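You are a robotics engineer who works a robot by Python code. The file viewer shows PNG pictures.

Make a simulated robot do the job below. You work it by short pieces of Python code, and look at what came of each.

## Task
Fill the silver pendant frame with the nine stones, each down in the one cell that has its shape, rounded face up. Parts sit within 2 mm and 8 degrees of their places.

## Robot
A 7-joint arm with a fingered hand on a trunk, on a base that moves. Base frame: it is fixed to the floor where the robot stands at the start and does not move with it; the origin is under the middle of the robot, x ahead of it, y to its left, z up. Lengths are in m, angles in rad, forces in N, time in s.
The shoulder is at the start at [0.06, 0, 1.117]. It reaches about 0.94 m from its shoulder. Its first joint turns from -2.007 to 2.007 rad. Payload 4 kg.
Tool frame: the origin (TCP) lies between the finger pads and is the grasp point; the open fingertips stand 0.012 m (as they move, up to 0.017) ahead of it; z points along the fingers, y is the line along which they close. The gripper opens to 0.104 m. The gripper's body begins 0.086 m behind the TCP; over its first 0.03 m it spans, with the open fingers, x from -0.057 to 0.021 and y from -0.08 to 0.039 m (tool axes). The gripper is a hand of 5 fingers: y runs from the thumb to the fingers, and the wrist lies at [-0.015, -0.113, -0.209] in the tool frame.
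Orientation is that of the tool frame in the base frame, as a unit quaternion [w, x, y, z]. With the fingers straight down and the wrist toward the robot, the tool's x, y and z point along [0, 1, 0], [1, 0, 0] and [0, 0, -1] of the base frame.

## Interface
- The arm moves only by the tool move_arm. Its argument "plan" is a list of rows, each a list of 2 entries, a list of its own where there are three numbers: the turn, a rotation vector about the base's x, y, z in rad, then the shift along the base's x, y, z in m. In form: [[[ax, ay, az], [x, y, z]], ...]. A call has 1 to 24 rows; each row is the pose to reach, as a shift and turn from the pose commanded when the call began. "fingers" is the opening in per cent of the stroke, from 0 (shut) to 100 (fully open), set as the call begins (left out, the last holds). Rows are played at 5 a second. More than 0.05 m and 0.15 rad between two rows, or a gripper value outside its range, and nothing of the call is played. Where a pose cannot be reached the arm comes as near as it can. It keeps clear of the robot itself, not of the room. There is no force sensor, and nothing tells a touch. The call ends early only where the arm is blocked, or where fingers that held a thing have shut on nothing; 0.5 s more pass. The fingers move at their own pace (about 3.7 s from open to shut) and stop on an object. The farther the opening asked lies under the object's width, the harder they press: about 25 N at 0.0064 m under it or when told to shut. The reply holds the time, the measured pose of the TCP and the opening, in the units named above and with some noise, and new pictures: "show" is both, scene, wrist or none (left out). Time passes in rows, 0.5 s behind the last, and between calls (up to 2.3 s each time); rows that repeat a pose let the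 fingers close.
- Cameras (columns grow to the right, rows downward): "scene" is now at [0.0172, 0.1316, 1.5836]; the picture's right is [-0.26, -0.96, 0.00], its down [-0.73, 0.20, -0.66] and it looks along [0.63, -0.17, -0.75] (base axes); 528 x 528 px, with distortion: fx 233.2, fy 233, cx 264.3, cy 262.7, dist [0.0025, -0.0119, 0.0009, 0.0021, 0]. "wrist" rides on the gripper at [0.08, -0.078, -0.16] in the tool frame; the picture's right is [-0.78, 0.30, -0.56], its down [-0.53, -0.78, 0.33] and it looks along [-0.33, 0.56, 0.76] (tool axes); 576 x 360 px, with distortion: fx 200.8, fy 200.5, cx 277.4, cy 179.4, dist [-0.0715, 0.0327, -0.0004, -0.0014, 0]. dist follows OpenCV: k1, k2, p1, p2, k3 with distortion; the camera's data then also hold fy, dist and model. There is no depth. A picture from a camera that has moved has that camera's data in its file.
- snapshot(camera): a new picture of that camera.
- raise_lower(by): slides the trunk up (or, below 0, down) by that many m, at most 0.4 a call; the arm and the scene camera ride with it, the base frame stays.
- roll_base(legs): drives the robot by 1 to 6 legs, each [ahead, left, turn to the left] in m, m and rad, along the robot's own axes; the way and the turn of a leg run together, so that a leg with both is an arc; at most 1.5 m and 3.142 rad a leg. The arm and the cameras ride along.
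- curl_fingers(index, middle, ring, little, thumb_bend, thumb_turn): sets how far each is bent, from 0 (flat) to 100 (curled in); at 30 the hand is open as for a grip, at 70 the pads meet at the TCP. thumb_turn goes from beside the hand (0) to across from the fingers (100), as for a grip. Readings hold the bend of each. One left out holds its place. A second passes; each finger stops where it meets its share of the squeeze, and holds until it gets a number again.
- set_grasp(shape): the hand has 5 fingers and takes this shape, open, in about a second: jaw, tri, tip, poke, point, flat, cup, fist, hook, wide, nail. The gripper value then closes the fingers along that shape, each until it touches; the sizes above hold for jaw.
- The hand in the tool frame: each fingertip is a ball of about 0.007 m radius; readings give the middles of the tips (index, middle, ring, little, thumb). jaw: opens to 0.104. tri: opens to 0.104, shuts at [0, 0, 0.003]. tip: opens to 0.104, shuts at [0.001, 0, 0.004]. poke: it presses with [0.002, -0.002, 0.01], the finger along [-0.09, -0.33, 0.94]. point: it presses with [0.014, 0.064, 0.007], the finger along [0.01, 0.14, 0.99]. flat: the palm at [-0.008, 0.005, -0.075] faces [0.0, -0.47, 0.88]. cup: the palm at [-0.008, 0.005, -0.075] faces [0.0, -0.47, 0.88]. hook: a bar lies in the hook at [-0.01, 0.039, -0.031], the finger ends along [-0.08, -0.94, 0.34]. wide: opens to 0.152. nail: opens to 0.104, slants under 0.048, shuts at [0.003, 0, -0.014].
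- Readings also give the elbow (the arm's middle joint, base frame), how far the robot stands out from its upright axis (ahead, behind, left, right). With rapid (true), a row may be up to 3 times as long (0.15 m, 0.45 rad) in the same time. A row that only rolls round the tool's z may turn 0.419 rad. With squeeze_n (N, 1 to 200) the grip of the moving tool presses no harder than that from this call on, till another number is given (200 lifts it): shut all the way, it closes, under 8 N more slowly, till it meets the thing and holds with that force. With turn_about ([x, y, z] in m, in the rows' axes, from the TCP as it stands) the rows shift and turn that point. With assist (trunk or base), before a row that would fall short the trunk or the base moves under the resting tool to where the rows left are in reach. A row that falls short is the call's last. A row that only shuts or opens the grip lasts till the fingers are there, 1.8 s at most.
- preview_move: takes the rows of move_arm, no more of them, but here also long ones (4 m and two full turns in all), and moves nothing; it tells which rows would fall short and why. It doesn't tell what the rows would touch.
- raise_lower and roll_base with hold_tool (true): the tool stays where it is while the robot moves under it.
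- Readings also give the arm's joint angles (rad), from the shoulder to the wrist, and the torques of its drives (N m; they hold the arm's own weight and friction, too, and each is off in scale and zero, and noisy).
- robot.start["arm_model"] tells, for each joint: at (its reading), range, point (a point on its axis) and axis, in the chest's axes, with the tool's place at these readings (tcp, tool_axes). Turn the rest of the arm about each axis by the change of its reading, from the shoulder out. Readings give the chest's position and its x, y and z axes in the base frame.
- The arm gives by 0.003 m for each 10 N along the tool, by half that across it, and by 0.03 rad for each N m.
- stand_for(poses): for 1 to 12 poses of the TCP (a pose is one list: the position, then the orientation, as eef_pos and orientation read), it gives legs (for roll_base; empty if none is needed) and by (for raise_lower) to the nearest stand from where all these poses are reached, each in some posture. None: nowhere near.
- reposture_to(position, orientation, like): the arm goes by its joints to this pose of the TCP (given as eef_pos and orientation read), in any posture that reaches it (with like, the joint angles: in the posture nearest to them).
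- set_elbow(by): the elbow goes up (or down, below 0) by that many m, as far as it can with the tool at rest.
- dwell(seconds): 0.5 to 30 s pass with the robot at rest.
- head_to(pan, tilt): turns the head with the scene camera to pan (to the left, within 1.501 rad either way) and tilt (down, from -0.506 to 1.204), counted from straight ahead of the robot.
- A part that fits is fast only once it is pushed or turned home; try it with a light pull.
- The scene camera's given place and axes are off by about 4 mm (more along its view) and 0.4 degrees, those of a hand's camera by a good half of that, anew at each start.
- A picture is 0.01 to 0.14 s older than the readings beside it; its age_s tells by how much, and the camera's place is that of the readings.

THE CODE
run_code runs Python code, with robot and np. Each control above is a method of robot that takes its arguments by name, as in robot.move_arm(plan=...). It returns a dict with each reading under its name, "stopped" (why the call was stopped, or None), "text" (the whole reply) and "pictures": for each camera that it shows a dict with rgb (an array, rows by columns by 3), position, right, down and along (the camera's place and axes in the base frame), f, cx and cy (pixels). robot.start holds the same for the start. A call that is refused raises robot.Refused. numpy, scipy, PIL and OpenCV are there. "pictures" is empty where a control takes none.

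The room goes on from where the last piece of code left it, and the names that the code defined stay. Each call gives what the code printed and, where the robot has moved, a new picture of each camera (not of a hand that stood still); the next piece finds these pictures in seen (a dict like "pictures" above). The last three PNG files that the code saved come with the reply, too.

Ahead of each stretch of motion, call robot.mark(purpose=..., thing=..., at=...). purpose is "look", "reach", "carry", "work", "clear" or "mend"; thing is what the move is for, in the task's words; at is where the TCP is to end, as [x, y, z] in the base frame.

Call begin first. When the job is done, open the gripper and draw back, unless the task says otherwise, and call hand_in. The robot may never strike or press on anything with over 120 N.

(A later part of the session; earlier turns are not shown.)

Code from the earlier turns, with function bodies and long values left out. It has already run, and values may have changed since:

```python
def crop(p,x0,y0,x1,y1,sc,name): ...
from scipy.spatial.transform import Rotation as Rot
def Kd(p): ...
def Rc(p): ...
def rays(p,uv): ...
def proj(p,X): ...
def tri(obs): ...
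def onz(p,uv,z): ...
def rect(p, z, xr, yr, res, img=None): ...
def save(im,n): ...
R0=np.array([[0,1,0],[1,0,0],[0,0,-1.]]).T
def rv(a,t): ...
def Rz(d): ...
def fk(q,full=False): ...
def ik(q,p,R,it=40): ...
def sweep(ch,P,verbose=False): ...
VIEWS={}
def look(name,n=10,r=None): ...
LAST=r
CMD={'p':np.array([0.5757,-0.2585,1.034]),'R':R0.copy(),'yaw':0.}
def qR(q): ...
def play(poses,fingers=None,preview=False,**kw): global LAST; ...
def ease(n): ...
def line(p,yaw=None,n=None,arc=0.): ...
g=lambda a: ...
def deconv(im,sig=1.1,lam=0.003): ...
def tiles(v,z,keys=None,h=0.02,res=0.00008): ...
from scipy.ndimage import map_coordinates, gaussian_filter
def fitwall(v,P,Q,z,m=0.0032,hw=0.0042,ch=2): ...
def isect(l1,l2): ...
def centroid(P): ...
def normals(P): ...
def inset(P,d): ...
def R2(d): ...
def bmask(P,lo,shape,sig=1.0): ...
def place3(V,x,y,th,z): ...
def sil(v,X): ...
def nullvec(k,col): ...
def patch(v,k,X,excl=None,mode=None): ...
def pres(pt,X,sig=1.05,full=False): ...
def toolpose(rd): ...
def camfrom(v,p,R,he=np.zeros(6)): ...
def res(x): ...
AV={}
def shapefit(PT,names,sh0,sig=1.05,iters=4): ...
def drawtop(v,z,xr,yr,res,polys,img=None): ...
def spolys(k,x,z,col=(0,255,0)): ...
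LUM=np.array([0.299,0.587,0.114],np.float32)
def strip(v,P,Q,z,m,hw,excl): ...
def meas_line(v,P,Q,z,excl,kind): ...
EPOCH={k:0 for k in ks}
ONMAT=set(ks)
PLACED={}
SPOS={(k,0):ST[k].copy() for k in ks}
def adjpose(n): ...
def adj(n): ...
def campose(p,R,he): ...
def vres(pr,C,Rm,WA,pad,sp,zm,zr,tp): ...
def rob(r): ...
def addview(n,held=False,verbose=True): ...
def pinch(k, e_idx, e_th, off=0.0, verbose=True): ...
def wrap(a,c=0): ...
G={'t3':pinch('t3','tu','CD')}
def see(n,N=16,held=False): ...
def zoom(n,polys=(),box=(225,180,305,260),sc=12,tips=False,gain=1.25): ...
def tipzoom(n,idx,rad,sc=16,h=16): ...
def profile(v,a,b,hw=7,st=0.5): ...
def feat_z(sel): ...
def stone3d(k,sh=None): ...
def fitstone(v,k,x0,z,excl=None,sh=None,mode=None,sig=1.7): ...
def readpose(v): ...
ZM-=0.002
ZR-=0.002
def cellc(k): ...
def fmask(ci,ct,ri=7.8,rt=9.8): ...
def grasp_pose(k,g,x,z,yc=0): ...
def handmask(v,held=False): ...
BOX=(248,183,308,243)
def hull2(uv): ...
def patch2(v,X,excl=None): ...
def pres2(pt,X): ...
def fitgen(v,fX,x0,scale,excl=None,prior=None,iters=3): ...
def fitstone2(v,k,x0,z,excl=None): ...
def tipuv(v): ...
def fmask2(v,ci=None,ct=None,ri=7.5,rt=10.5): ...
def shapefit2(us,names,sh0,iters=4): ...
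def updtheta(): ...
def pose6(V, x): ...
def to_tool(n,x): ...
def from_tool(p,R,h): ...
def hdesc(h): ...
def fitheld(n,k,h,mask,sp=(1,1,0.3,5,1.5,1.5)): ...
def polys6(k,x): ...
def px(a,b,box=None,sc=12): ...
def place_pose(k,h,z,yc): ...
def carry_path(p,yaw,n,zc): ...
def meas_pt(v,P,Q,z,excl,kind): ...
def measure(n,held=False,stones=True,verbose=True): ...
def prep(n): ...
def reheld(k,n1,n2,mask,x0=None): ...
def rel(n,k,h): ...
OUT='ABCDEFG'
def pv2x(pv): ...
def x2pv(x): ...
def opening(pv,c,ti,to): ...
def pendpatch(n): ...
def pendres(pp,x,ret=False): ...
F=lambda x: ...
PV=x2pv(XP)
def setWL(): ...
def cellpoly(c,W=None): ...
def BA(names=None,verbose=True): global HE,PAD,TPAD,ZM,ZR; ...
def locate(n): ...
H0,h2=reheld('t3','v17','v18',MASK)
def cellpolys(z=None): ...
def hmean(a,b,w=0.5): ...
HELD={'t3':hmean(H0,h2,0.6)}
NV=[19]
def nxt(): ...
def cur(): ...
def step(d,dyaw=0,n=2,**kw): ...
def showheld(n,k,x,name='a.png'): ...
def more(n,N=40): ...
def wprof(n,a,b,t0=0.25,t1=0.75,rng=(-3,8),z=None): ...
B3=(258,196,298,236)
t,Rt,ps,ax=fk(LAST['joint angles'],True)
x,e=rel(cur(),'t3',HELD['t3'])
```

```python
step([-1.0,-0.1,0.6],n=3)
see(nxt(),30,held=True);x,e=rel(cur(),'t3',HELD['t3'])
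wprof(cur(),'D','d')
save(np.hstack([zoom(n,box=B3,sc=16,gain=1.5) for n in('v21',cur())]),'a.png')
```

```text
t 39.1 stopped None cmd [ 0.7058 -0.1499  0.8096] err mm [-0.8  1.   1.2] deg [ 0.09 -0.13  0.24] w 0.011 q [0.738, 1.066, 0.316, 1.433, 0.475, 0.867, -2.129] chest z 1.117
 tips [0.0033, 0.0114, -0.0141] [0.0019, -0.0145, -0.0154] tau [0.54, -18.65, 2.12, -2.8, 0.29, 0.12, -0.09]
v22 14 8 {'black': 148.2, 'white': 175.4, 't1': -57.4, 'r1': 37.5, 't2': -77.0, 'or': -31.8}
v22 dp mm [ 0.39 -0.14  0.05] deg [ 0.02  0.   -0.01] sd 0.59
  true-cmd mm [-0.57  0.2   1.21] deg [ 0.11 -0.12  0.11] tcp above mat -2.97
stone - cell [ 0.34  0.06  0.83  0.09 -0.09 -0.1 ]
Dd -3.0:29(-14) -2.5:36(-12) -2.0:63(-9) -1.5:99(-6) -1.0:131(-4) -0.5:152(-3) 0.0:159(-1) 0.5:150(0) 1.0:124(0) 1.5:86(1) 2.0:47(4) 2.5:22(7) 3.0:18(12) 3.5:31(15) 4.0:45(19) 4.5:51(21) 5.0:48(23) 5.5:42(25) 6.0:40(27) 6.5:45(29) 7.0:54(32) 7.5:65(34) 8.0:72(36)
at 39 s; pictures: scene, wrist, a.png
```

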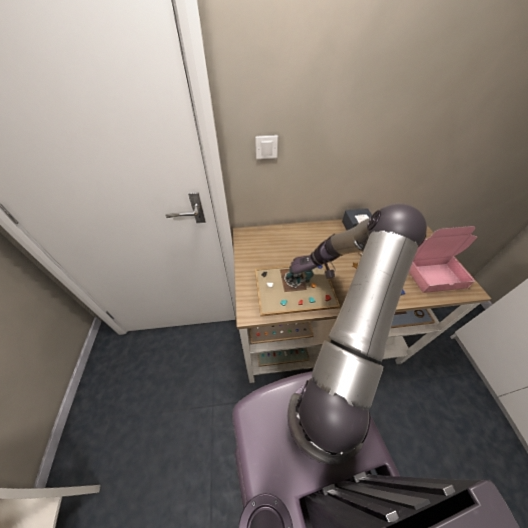

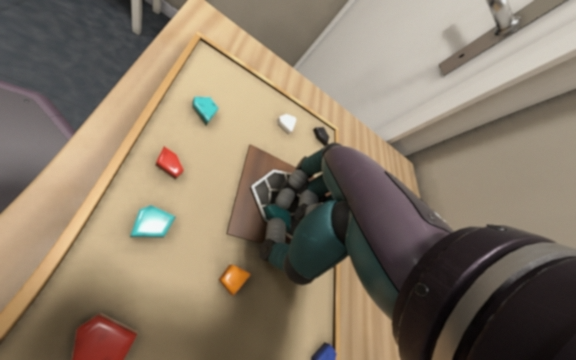

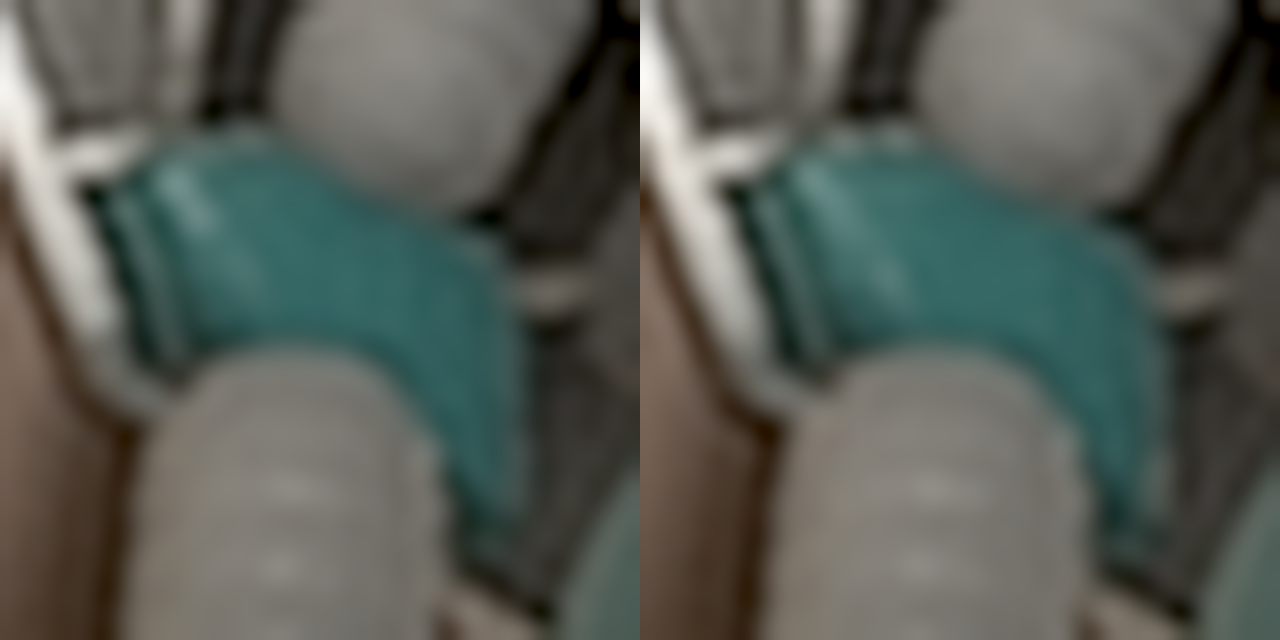

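```python
step([0,0,1.1],n=2)
see(nxt(),30,held=True);x,e=rel(cur(),'t3',HELD['t3'])
wprof(cur(),'D','d')
save(np.hstack([zoom(n,box=B3,sc=16,gain=1.5) for n in('v22',cur())]),'a.png')
```

```text
t 39.7 stopped None cmd [ 0.7058 -0.1499  0.8107] err mm [-0.9  1.   0.1] deg [ 0.09 -0.13  0.24] w 0.0109 q [0.738, 1.066, 0.316, 1.435, 0.475, 0.867, -2.129] chest z 1.117
 tips [0.0033, 0.0114, -0.0141] [0.0019, -0.0145, -0.0154] tau [-0.28, -19.08, 2.04, -3.44, 0.2, 0.45, 0.01]
v23 14 8 {'black': 148.4, 'white': 175.2, 't1': -57.1, 'r1': 37.5, 't2': -76.9, 'or': -31.8}
v23 dp mm [ 0.38 -0.16  0.09] deg [ 0.02  0.01 -0.02] sd 0.59
  true-cmd mm [-0.68  0.21  0.16] deg [ 0.12 -0.11  0.09] tcp above mat -2.93
stone - cell [ 0.23  0.07  0.87  0.07 -0.08 -0.09]
Dd -3.0:29(-14) -2.5:38(-12) -2.0:67(-9) -1.5:104(-7) -1.0:136(-4) -0.5:157(-3) 0.0:162(-1) 0.5:151(0) 1.0:123(0) 1.5:83(1) 2.0:44(4) 2.5:20(7) 3.0:18(11) 3.5:31(15) 4.0:45(19) 4.5:51(21) 5.0:47(22) 5.5:40(24) 6.0:39(26) 6.5:44(29) 7.0:54(31) 7.5:64(34) 8.0:71(35)
at 40 s; pictures: scene, wrist, a.png
```

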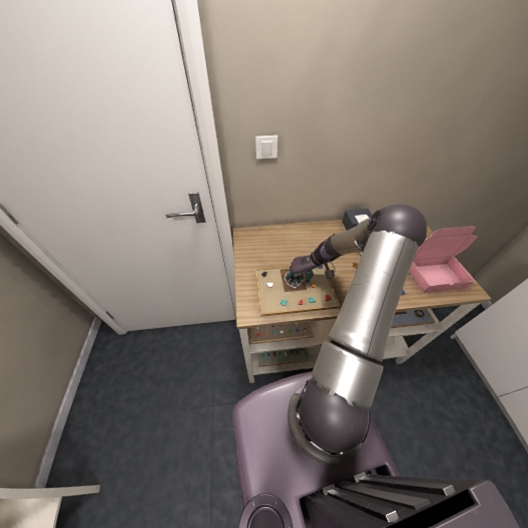

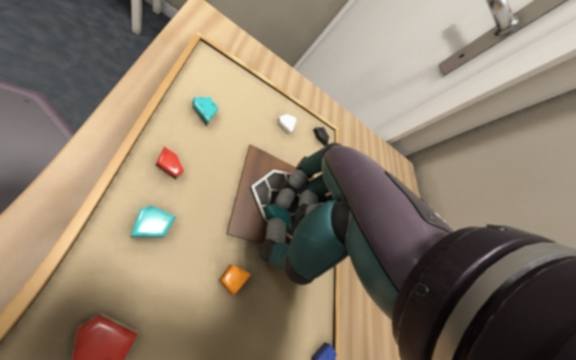

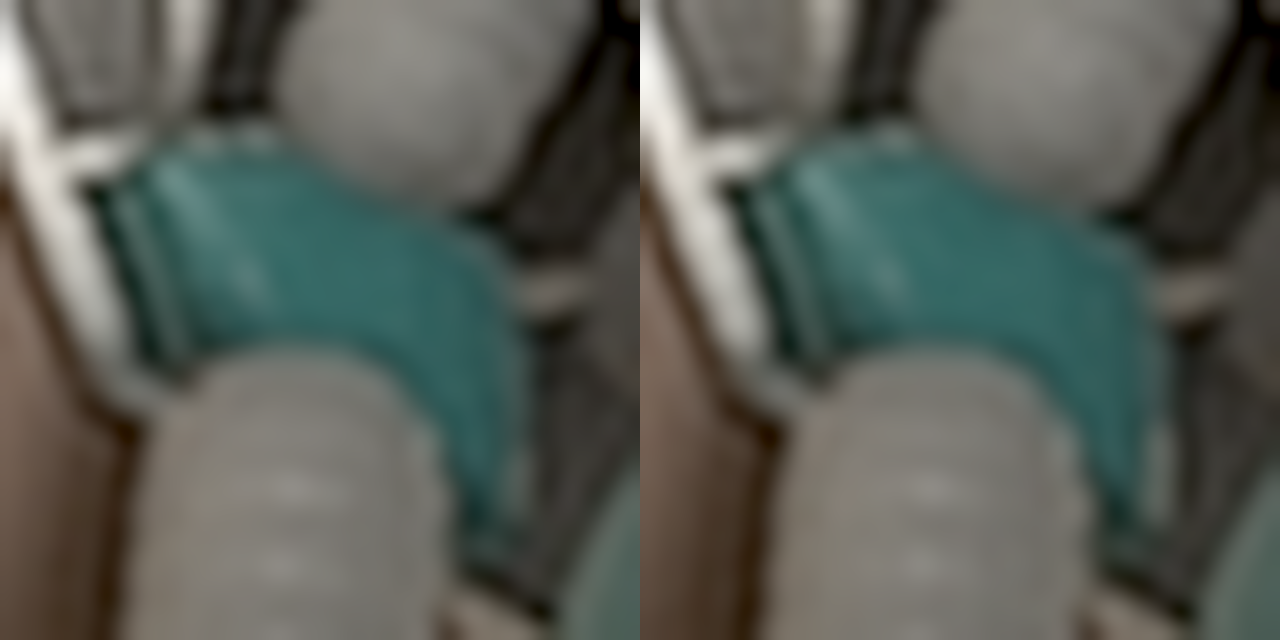

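```python
robot.mark(purpose='clear',thing='long turquoise stone',at=CMD['p'].round(4).tolist())
r=play([(CMD['p'],CMD['R'])],fingers=20);print(r['fingertips'],r['joint torques'])
HELD={};PLACED['t3']=place3(stone3d('t3'),*cellc('t3'),0,ZR-0.002)
see(nxt(),40)
wprof(cur(),'D','d')
save(np.hstack([zoom(n,box=BOX,gain=1.5) for n in('v23',cur())]),'a.png')
```

```text
t 40.9 stopped None cmd [ 0.7058 -0.1499  0.8107] err mm [-1.1  0.2 -1.6] deg [ 0.09 -0.13  0.24] w 0.0211 q [0.738, 1.066, 0.316, 1.435, 0.475, 0.866, -2.131] chest z 1.1169
[[0.0035, 0.0174, -0.0141], [-0.0088, -0.0034, -0.054], [-0.0254, -0.0063, -0.0614], [-0.0368, -0.0067, -0.0668], [0.0019, -0.0176, -0.0159]] [0.44, -20.12, 2.94, -4.28, 0.59, 0.43, 0.0]
v24 13 8 {'black': 148.7, 'white': 175.5, 't1': -57.5, 'r1': 37.3, 't2': -76.9, 'or': -31.9}
v24 dp mm [-0.12  0.29  0.76] deg [ 0.02  0.01 -0.02] sd 0.61
  true-cmd mm [-0.89  0.06 -0.59] deg [ 0.09 -0.11  0.12] tcp above mat -3.67
Dd -3.0:28(-13) -2.5:33(-11) -2.0:58(-8) -1.5:93(-6) -1.0:123(-3) -0.5:141(-1) 0.0:143(0) 0.5:130(2) 1.0:104(5) 1.5:72(9) 2.0:45(13) 2.5:31(19) 3.0:34(25) 3.5:47(30) 4.0:61(34) 4.5:69(37) 5.0:71(38) 5.5:70(39) 6.0:70(39) 6.5:71(39) 7.0:70(39) 7.5:67(40) 8.0:63(40)
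at 41 s; pictures: scene, wrist, a.png
```

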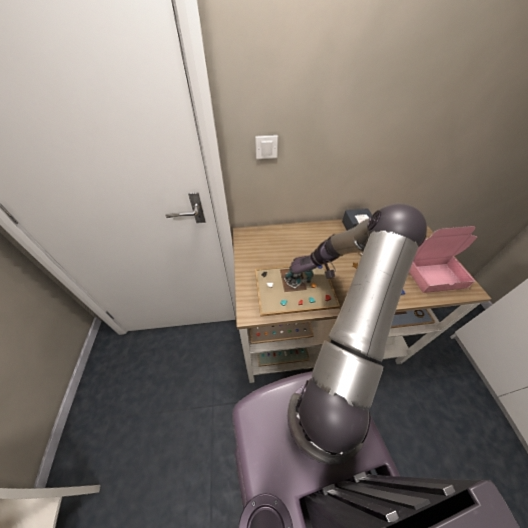

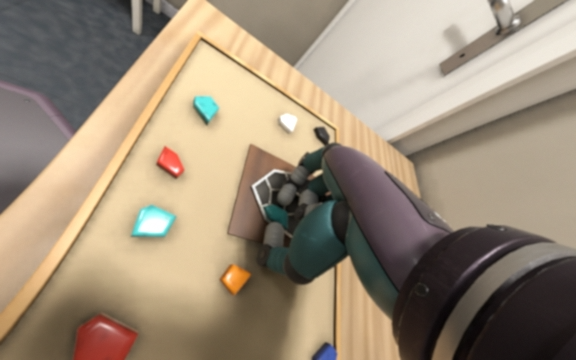

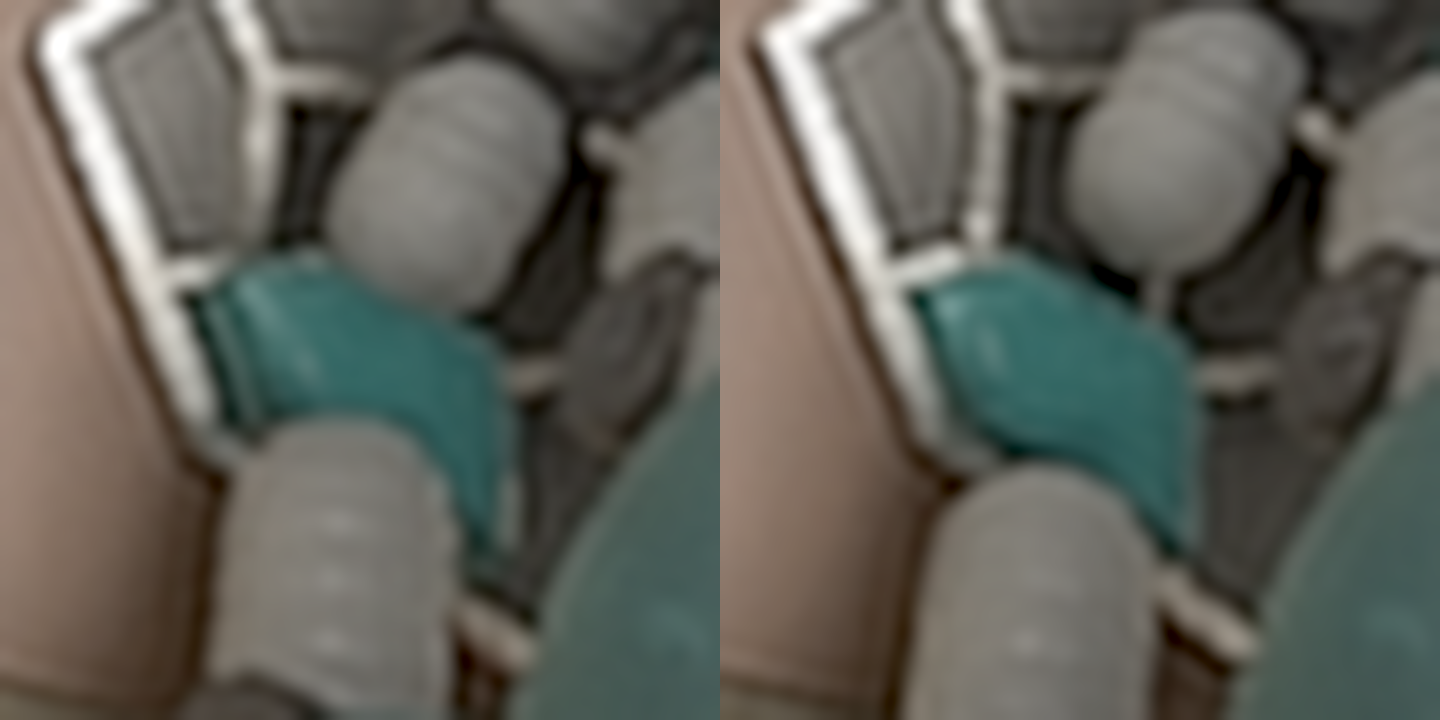

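```python
for a in [('r1','ve','DE'),('r1','uv','DE'),('r1','ud','EF'),('t2','GA','ap'),('t2','AB','qg'),('r2','pr','AB'),('r2','ap','BC'),('black','qx','GA'),('black','qx','FG'),('blue','FG','vw'),('white','pr','wt'),('or','wt','uv')]:print(a,end=' ');pinch(*a)
G['t1']=pinch('t1','rs','BC')
PC=np.array([0.0022,-0.0012,0]);ZG=-0.0083
def sm(t):t=np.clip(t,0,1);return 0.5-0.5*np.cos(np.pi*t)
def trap(t,r):
    t=np.clip(t,0,1);v=1/(1-r)
    return v*t*t/(2*r) if t<r else 1-v*(1-t)**2/(2*r) if t>1-r else v*(t-r/2)
def hop(p,yaw,zc,up=2,down=2,nmin=6):
    p=np.array(p,float);p0=CMD['p'].copy();y0=CMD['yaw'];dy=abs(yaw-y0);D=np.linalg.norm((p-p0)[:2])
    m=int(max(nmin,np.ceil(dy/8.45+3),np.ceil(D/0.03+3)));m=min(m,24-up-down);rr=min(3/m,0.5,1-dy/8.5/m);n=up+m+down;out=[]
    for i in range(1,n+1):
        a=trap((i-up)/m,rr);q=p0+(p-p0)*a;q[2]=p0[2]+(zc-p0[2])*sm(i/(up+2))+(p[2]-zc)*sm((i-(n-down-2.5))/(down+2.5));out.append((q,Rz(y0+(yaw-y0)*a)@R0))
    return out
def run(path,yaw,**kw):
    pr=play(path,preview=True)['text']
    if 'every row is in reach' not in pr:print(pr);raise RuntimeError('out of reach')
    r=play(path,**kw);CMD['yaw']=yaw
    if r['stopped']:CMD['p']=np.array(r['eef_pos']);CMD['R']=qR(r['orientation'])
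    print(' tips',r['fingertips'][0],r['fingertips'][4],'tau',r['joint torques']);return r
NAMES={'t3':'long turquoise stone','t1':'large turquoise stone','t2':'third turquoise stone','r1':'small red stone','r2':'large red stone','or':'orange stone','blue':'blue stone','black':'black stone','white':'white stone'}
def approach(k,yc,extra=10):
    p,yaw=grasp_pose(k,G[k],SPOS[k,EPOCH[k]],ZM+ZG,yc)
    robot.mark(purpose='reach',thing=NAMES[k],at=p.round(4).tolist())
    run(hop(p+[0.0008,0,0.0015],yaw,ZM+0.014),yaw,fingers=(G[k][2]*1e3+extra)/1.04)
    see(nxt(),24);return pregrasp(k)
def pregrasp(k):
    n=cur();x,sd,se=fitstone2(AV[n],k,SPOS[k,EPOCH[k]],ZM,fmask2(AV[n]));print('fit',x,'map',SPOS[k,EPOCH[k]],'sd %.2f'%sd)
    p,yaw=grasp_pose(k,G[k],SPOS[k,EPOCH[k]],ZM+ZG,CMD['yaw']);d=(p-adjpose(n)[0])*1e3;print('to go',d.round(2),round(yaw-CMD['yaw'],1))
    save(np.hstack([zoom(n,box=BOX,gain=1.5),zoom(n,spolys(k,SPOS[k,EPOCH[k]],ZM)[:2],box=BOX,tips=True,gain=1.5)]),'a.png');return d
d=approach('t1',50)
def pendview(n,name='b.png',sc=None,polys=(),gain=1.1):
    uv=proj(AV[n],[np.r_[PV[k],ZR] for k in OUT]);lo=np.maximum(uv.min(0)-10,0).astype(int);hi=np.minimum(uv.max(0)+10,[576,360]).astype(int)
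    save(zoom(n,polys,box=(*lo,*hi),sc=sc or int(1000/max(hi-lo)),gain=gain),name)
pendview(cur())
```

```text
('r1', 've', 'DE') r1 width 13.7 overlap 0.5..6.5 t 3.5 wedge 3 axis 28.8
('r1', 'uv', 'DE') r1 width 11.9 overlap -10.2..2.6 t -1.9 wedge -30 axis 12.3
('r1', 'ud', 'EF') r1 width 17.8 overlap -5.7..-0.5 t -3.1 wedge -23 axis -56.1
('t2', 'GA', 'ap') t2 width 19.6 overlap -6.3..4.8 t 0.0 wedge -15 axis 65.5
('t2', 'AB', 'qg') t2 width 17.9 overlap -4.9..8.7 t 0.0 wedge 23 axis -19.8
('r2', 'pr', 'AB') r2 width 20.6 overlap -8.9..2.5 t -2.0 wedge -31 axis 156.0
('r2', 'ap', 'BC') r2 width 22.1 overlap -7.6..-0.8 t -4.2 wedge -32 axis 88.7
('black', 'qx', 'GA') black width 18.0 overlap -1.5..10.0 t 3.0 wedge 11 axis -116.4
('black', 'qx', 'FG') black width 17.1 overlap -8.9..1.9 t -2.6 wedge -28 axis -96.9
('blue', 'FG', 'vw') blue width 16.5 overlap -9.0..2.8 t -1.7 wedge -3 axis 98.5
('white', 'pr', 'wt') white width 18.1 overlap -5.8..6.4 t 0.0 wedge -28 axis -25.2
('or', 'wt', 'uv') or width 14.8 overlap -7.3..5.0 t 0.0 wedge -8 axis -6.9
t1 width 18.7 overlap -5.3..6.3 t 0.0 wedge 0 axis 104.8
t 43.6 stopped None cmd [ 0.6295 -0.0629  0.807 ] err mm [-1.1 -0.5  0. ] deg [0.   0.   0.18] w 0.0285 q [0.929, 0.953, 0.565, 1.993, 0.826, 0.257, -2.232] chest z 1.117
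 tips [0.0018, 0.0222, -0.0144] [0.0017, -0.0222, -0.0154] tau [0.69, -15.34, 4.13, -1.93, 0.13, 0.42, -0.05]
v25 1 3 {'t1': -56.5, 'r1': 38.5}
v25 dp mm [ 0.92 -0.5   0.52] deg [-0.02 -0.    0.01] sd 0.49
  true-cmd mm [-0.46 -1.09  0.19] deg [-0.01 -0.05  0.17] tcp above mat -6.61
fit [  0.6258  -0.0627 -56.4775] map [  0.6257  -0.0629 -57.1429] sd 0.63
to go [-0.34  1.09 -1.69] 0.0
at 44 s; pictures: scene, wrist, a.png, b.png
```

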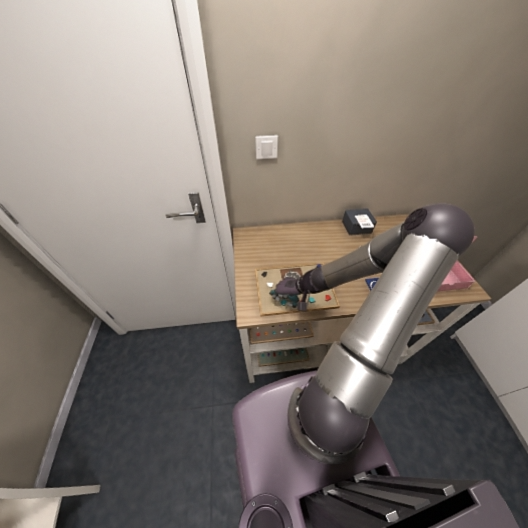

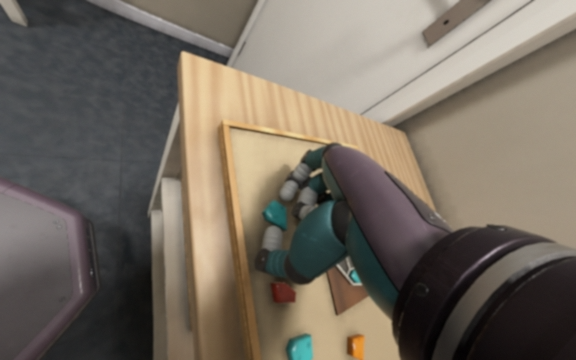

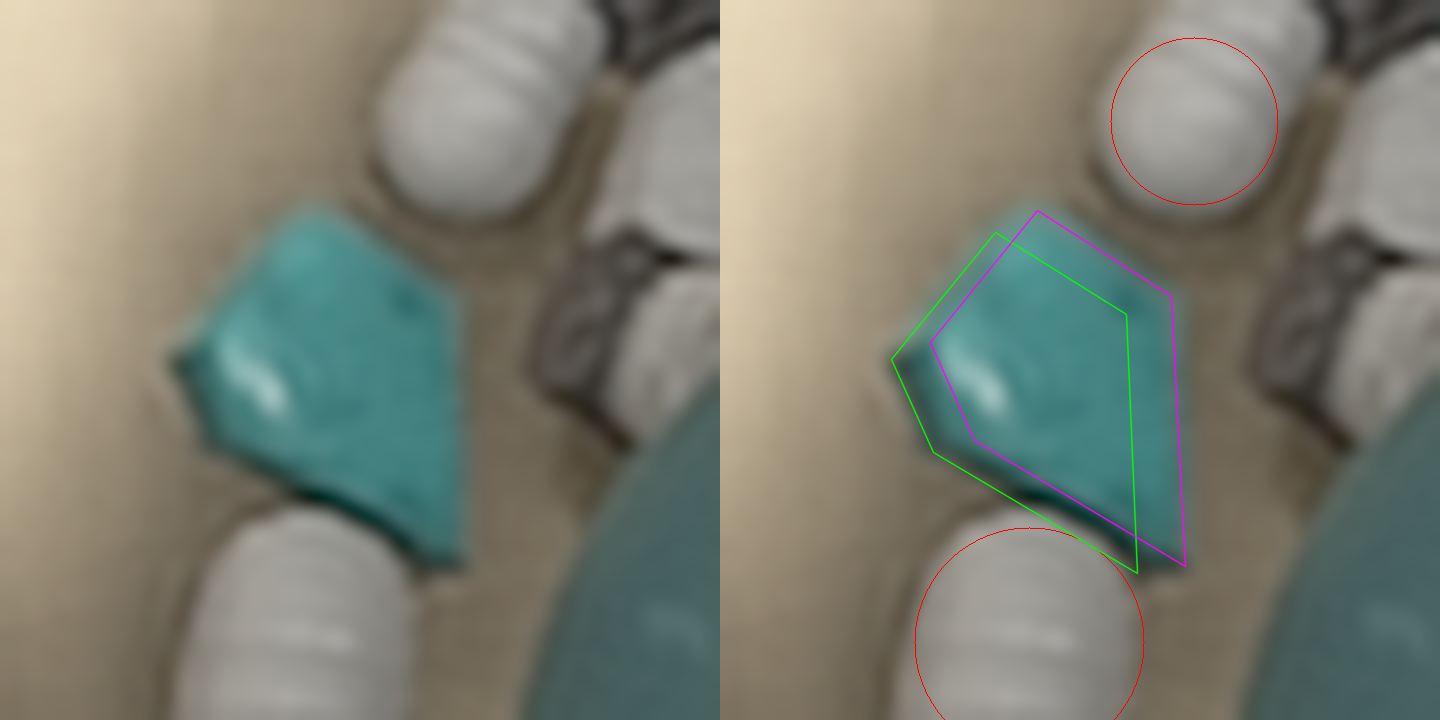

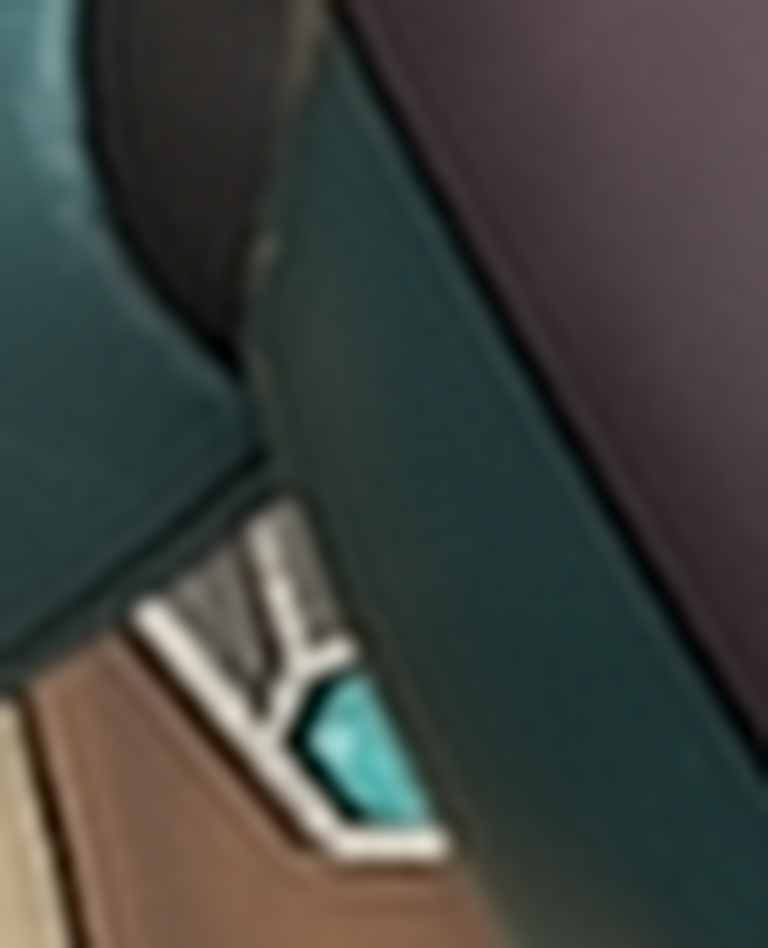

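```python
def pinch_now(k,d,sq=4):
    step(d,0,n=2)
    r=play([(CMD['p'],CMD['R'])],fingers=0,squeeze_n=sq);print(' tips',r['fingertips'][0],r['fingertips'][4],'tau',r['joint torques'])
    ONMAT.discard(k);see(nxt(),30,held=True);n=cur()
    save(np.hstack([zoom(n,box=BOX,gain=1.5),zoom(n,spolys(k,SPOS[k,EPOCH[k]],ZM)[:2],box=BOX,tips=True,gain=1.5)]),'a.png')
pinch_now('t1',d)
save(drawtop(AV['v2'],ZM+0.005,(0.53,0.83),(-0.31,0.06),0.0003,[]),'b.png')
```

```text
t 44.4 stopped None cmd [ 0.6292 -0.0618  0.8053] err mm [ 0.7 -0.7  0. ] deg [0.   0.   0.18] w 0.0285 q [0.929, 0.958, 0.569, 1.993, 0.827, 0.251, -2.234] chest z 1.117
 tips [0.0018, 0.0222, -0.0144] [0.0017, -0.0222, -0.0154] tau [0.21, -15.49, 4.05, -1.66, 0.22, 0.43, -0.04]
t 45.9 stopped None cmd [ 0.6292 -0.0618  0.8053] err mm [ 0.7 -0.6  0.4] deg [0.   0.   0.07] w 0.0143 q [0.927, 0.956, 0.567, 1.993, 0.827, 0.253, -2.232] chest z 1.1171
 tips [0.0029, 0.0138, -0.0127] [0.0022, -0.0155, -0.0157] tau [-0.35, -15.81, 3.55, -1.97, 0.13, 0.54, 0.02]
v26 1 3 {'r1': 37.8}
v26 dp mm [ 0.1  -0.2   0.32] deg [-0.01 -0.01  0.  ] sd 0.43
  true-cmd mm [ 0.53 -0.96  0.8 ] deg [ 0.01 -0.01  0.05] tcp above mat -7.69
at 46 s; pictures: scene, wrist, a.png, b.png
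```

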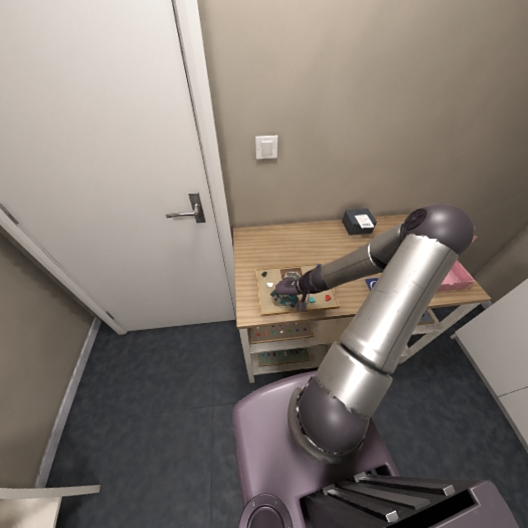

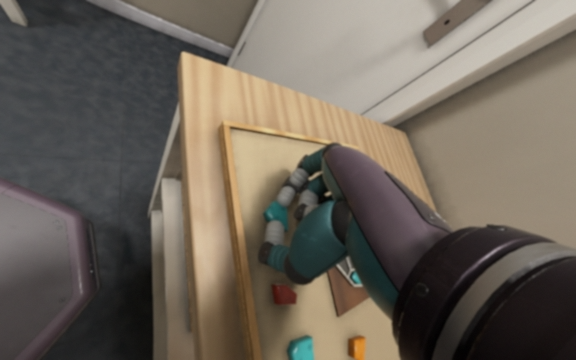

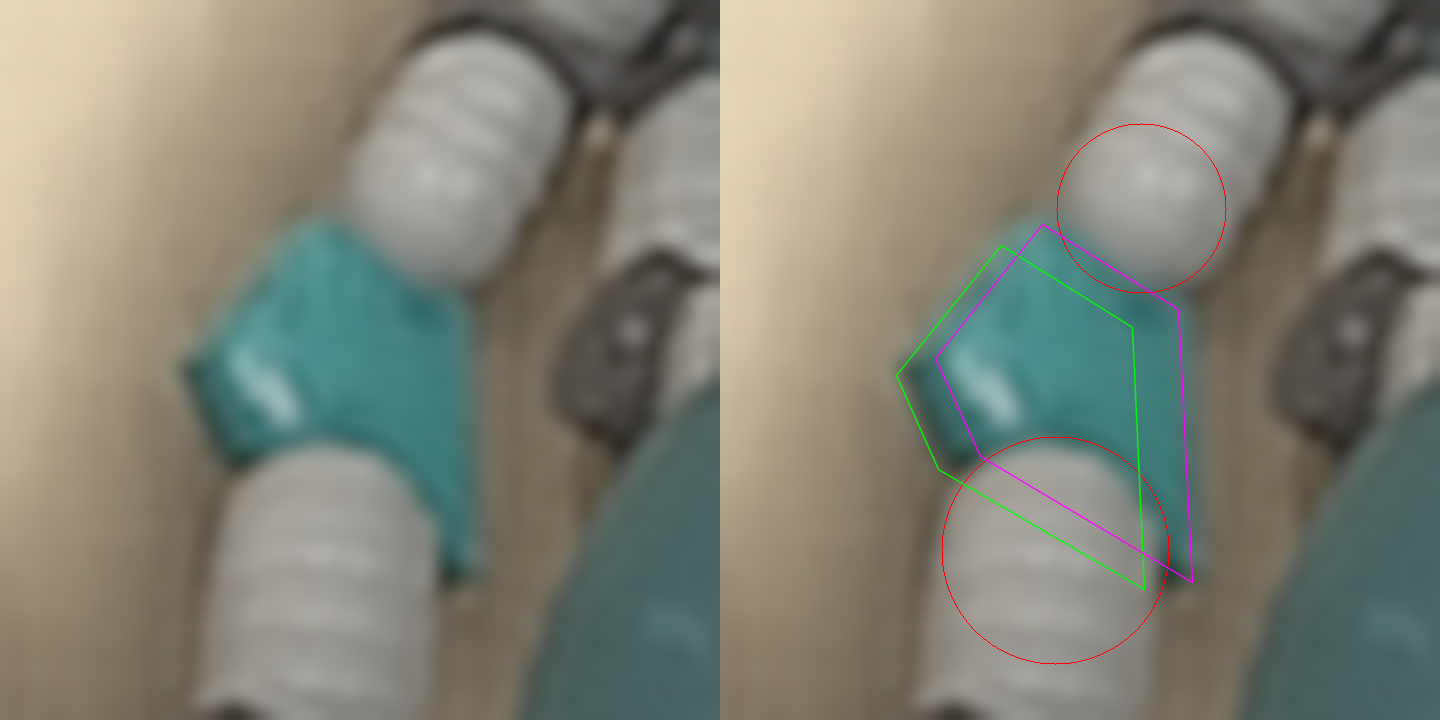

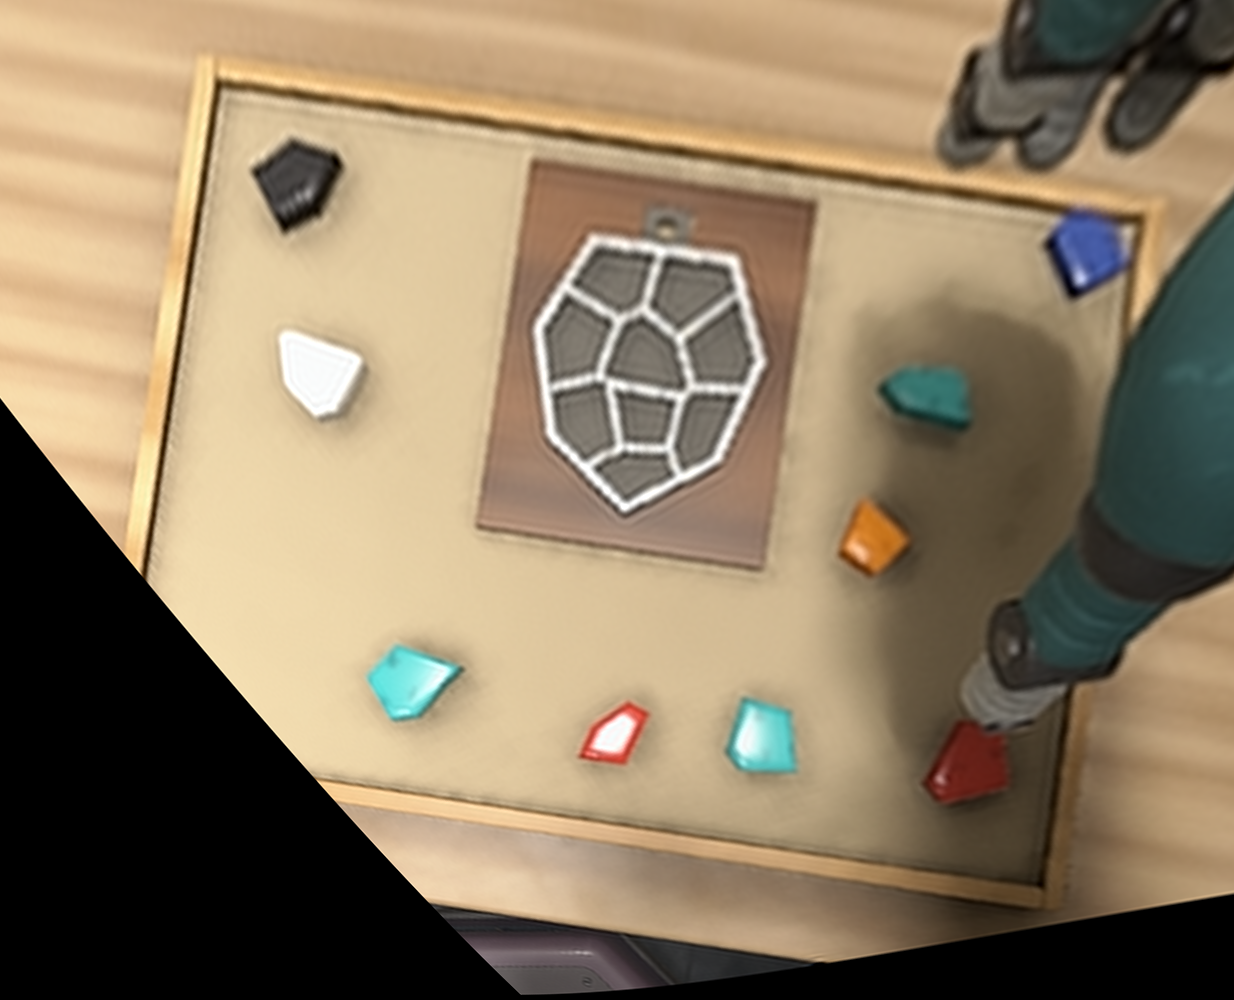

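```python
def lift(k,h=0.018):
    robot.mark(purpose='carry',thing=NAMES[k],at=[*cellc(k).round(4).tolist(),round(ZR+ZG+0.001,4)])
    p=CMD['p'];r=run([(p+[0,0,z*h],CMD['R']) for z in(0.12,0.38,0.75,1)],CMD['yaw'])
    n0=cur();see(nxt(),30,held=True)
    save(np.hstack([zoom(n0,box=BOX,gain=1.5),zoom(cur(),box=BOX,gain=1.5)]),'a.png')
lift('t1')
RIM=np.array([(0.83-b*3e-4,0.06-a*3e-4) for a,b in[(216,78),(1143,213),(1043,886),(116,751)]])
def rimprof(n,i,t0,t1,z):
    v=AV[n];P,Q=RIM[i],RIM[(i+1)%4];nn=normals(RIM)[i];out=[];M=P+(Q-P)*(t0+t1)/2
    for o in np.arange(-7,12.01,1):
        X=[np.r_[P+(Q-P)*t+nn*o*1e-3,z] for t in np.linspace(t0,t1,30)];uv=proj(v,X)
        out.append('%d'%map_coordinates(v['D']@LUM,[uv[:,1],uv[:,0]],order=1).mean())
    print(n,i,'tan %.2f'%((M-v['position'][:2])@nn/(v['position'][2]-z)),' '.join(out[:7]),'|',' '.join(out[7:]))
for a in[('v2',0,.1,.3),('v5',0,.1,.3),('v16',0,.15,.3),('v2',3,.5,.8),('v19',3,.1,.4),('v25',3,.1,.3),('v19',2,.6,.9),('v19',2,.2,.4),('v25',2,.6,.9),('v2',2,.3,.6),('v1',2,.3,.6)]:rimprof(*a,ZM+0.005)
```

```text
t 47.2 stopped None cmd [ 0.6292 -0.0618  0.8233] err mm [-0.9  0.2 -1.9] deg [-0.04 -0.11  0.07] w 0.0144 q [0.918, 0.897, 0.56, 2.009, 0.824, 0.286, -2.194] chest z 1.117
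 tips [0.0029, 0.0138, -0.0127] [0.0035, -0.0164, -0.0148] tau [-0.15, -15.99, 3.38, -1.68, 0.21, 0.58, 0.02]
v27 0 4 {'r1': 37.7}
v27 dp mm [-0.82 -1.17 -1.15] deg [ 0.04  0.04 -0.03] sd 2.44
  true-cmd mm [-1.49 -1.07 -2.17] deg [ 0.06 -0.06  0.  ] tcp above mat 7.34
v2 0 tan 0.82 184 188 195 184 145 103 99 | 136 182 201 195 185 179 174 168 163 163 165 167 168
v5 0 tan 0.85 191 186 183 183 147 78 79 | 154 199 196 192 192 186 173 165 165 168 169 170 171
v16 0 tan 1.13 186 181 152 100 66 92 144 | 183 191 185 182 178 172 165 163 164 165 165 166 167
v2 3 tan 0.65 199 194 189 182 188 160 65 | 85 189 215 210 211 212 205 190 187 191 191 193 195
v19 3 tan 1.44 175 123 66 38 70 129 183 | 213 213 208 202 199 194 189 187 186 188 190 190 190
v25 3 tan 0.71 189 187 179 182 190 150 73 | 73 154 209 206 200 203 197 183 176 178 181 181 182
v19 2 tan 0.19 202 197 190 179 174 158 115 | 171 194 187 188 189 173 152 157 160 165 170 175 181
v19 2 tan 0.19 189 187 183 174 163 151 123 | 127 211 209 206 201 193 158 159 159 161 161 161 163
v25 2 tan -0.49 157 159 159 160 159 157 157 | 155 151 162 173 173 173 181 148 86 97 107 92 96
v2 2 tan 0.07 180 179 176 169 161 147 137 | 116 187 190 189 185 178 148 147 147 148 150 151 151
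v1 2 tan -0.20 195 194 193 191 190 187 182 | 179 184 196 208 218 223 205 158 112 109 144 173 175
at 47 s; pictures: scene, wrist, a.png
```

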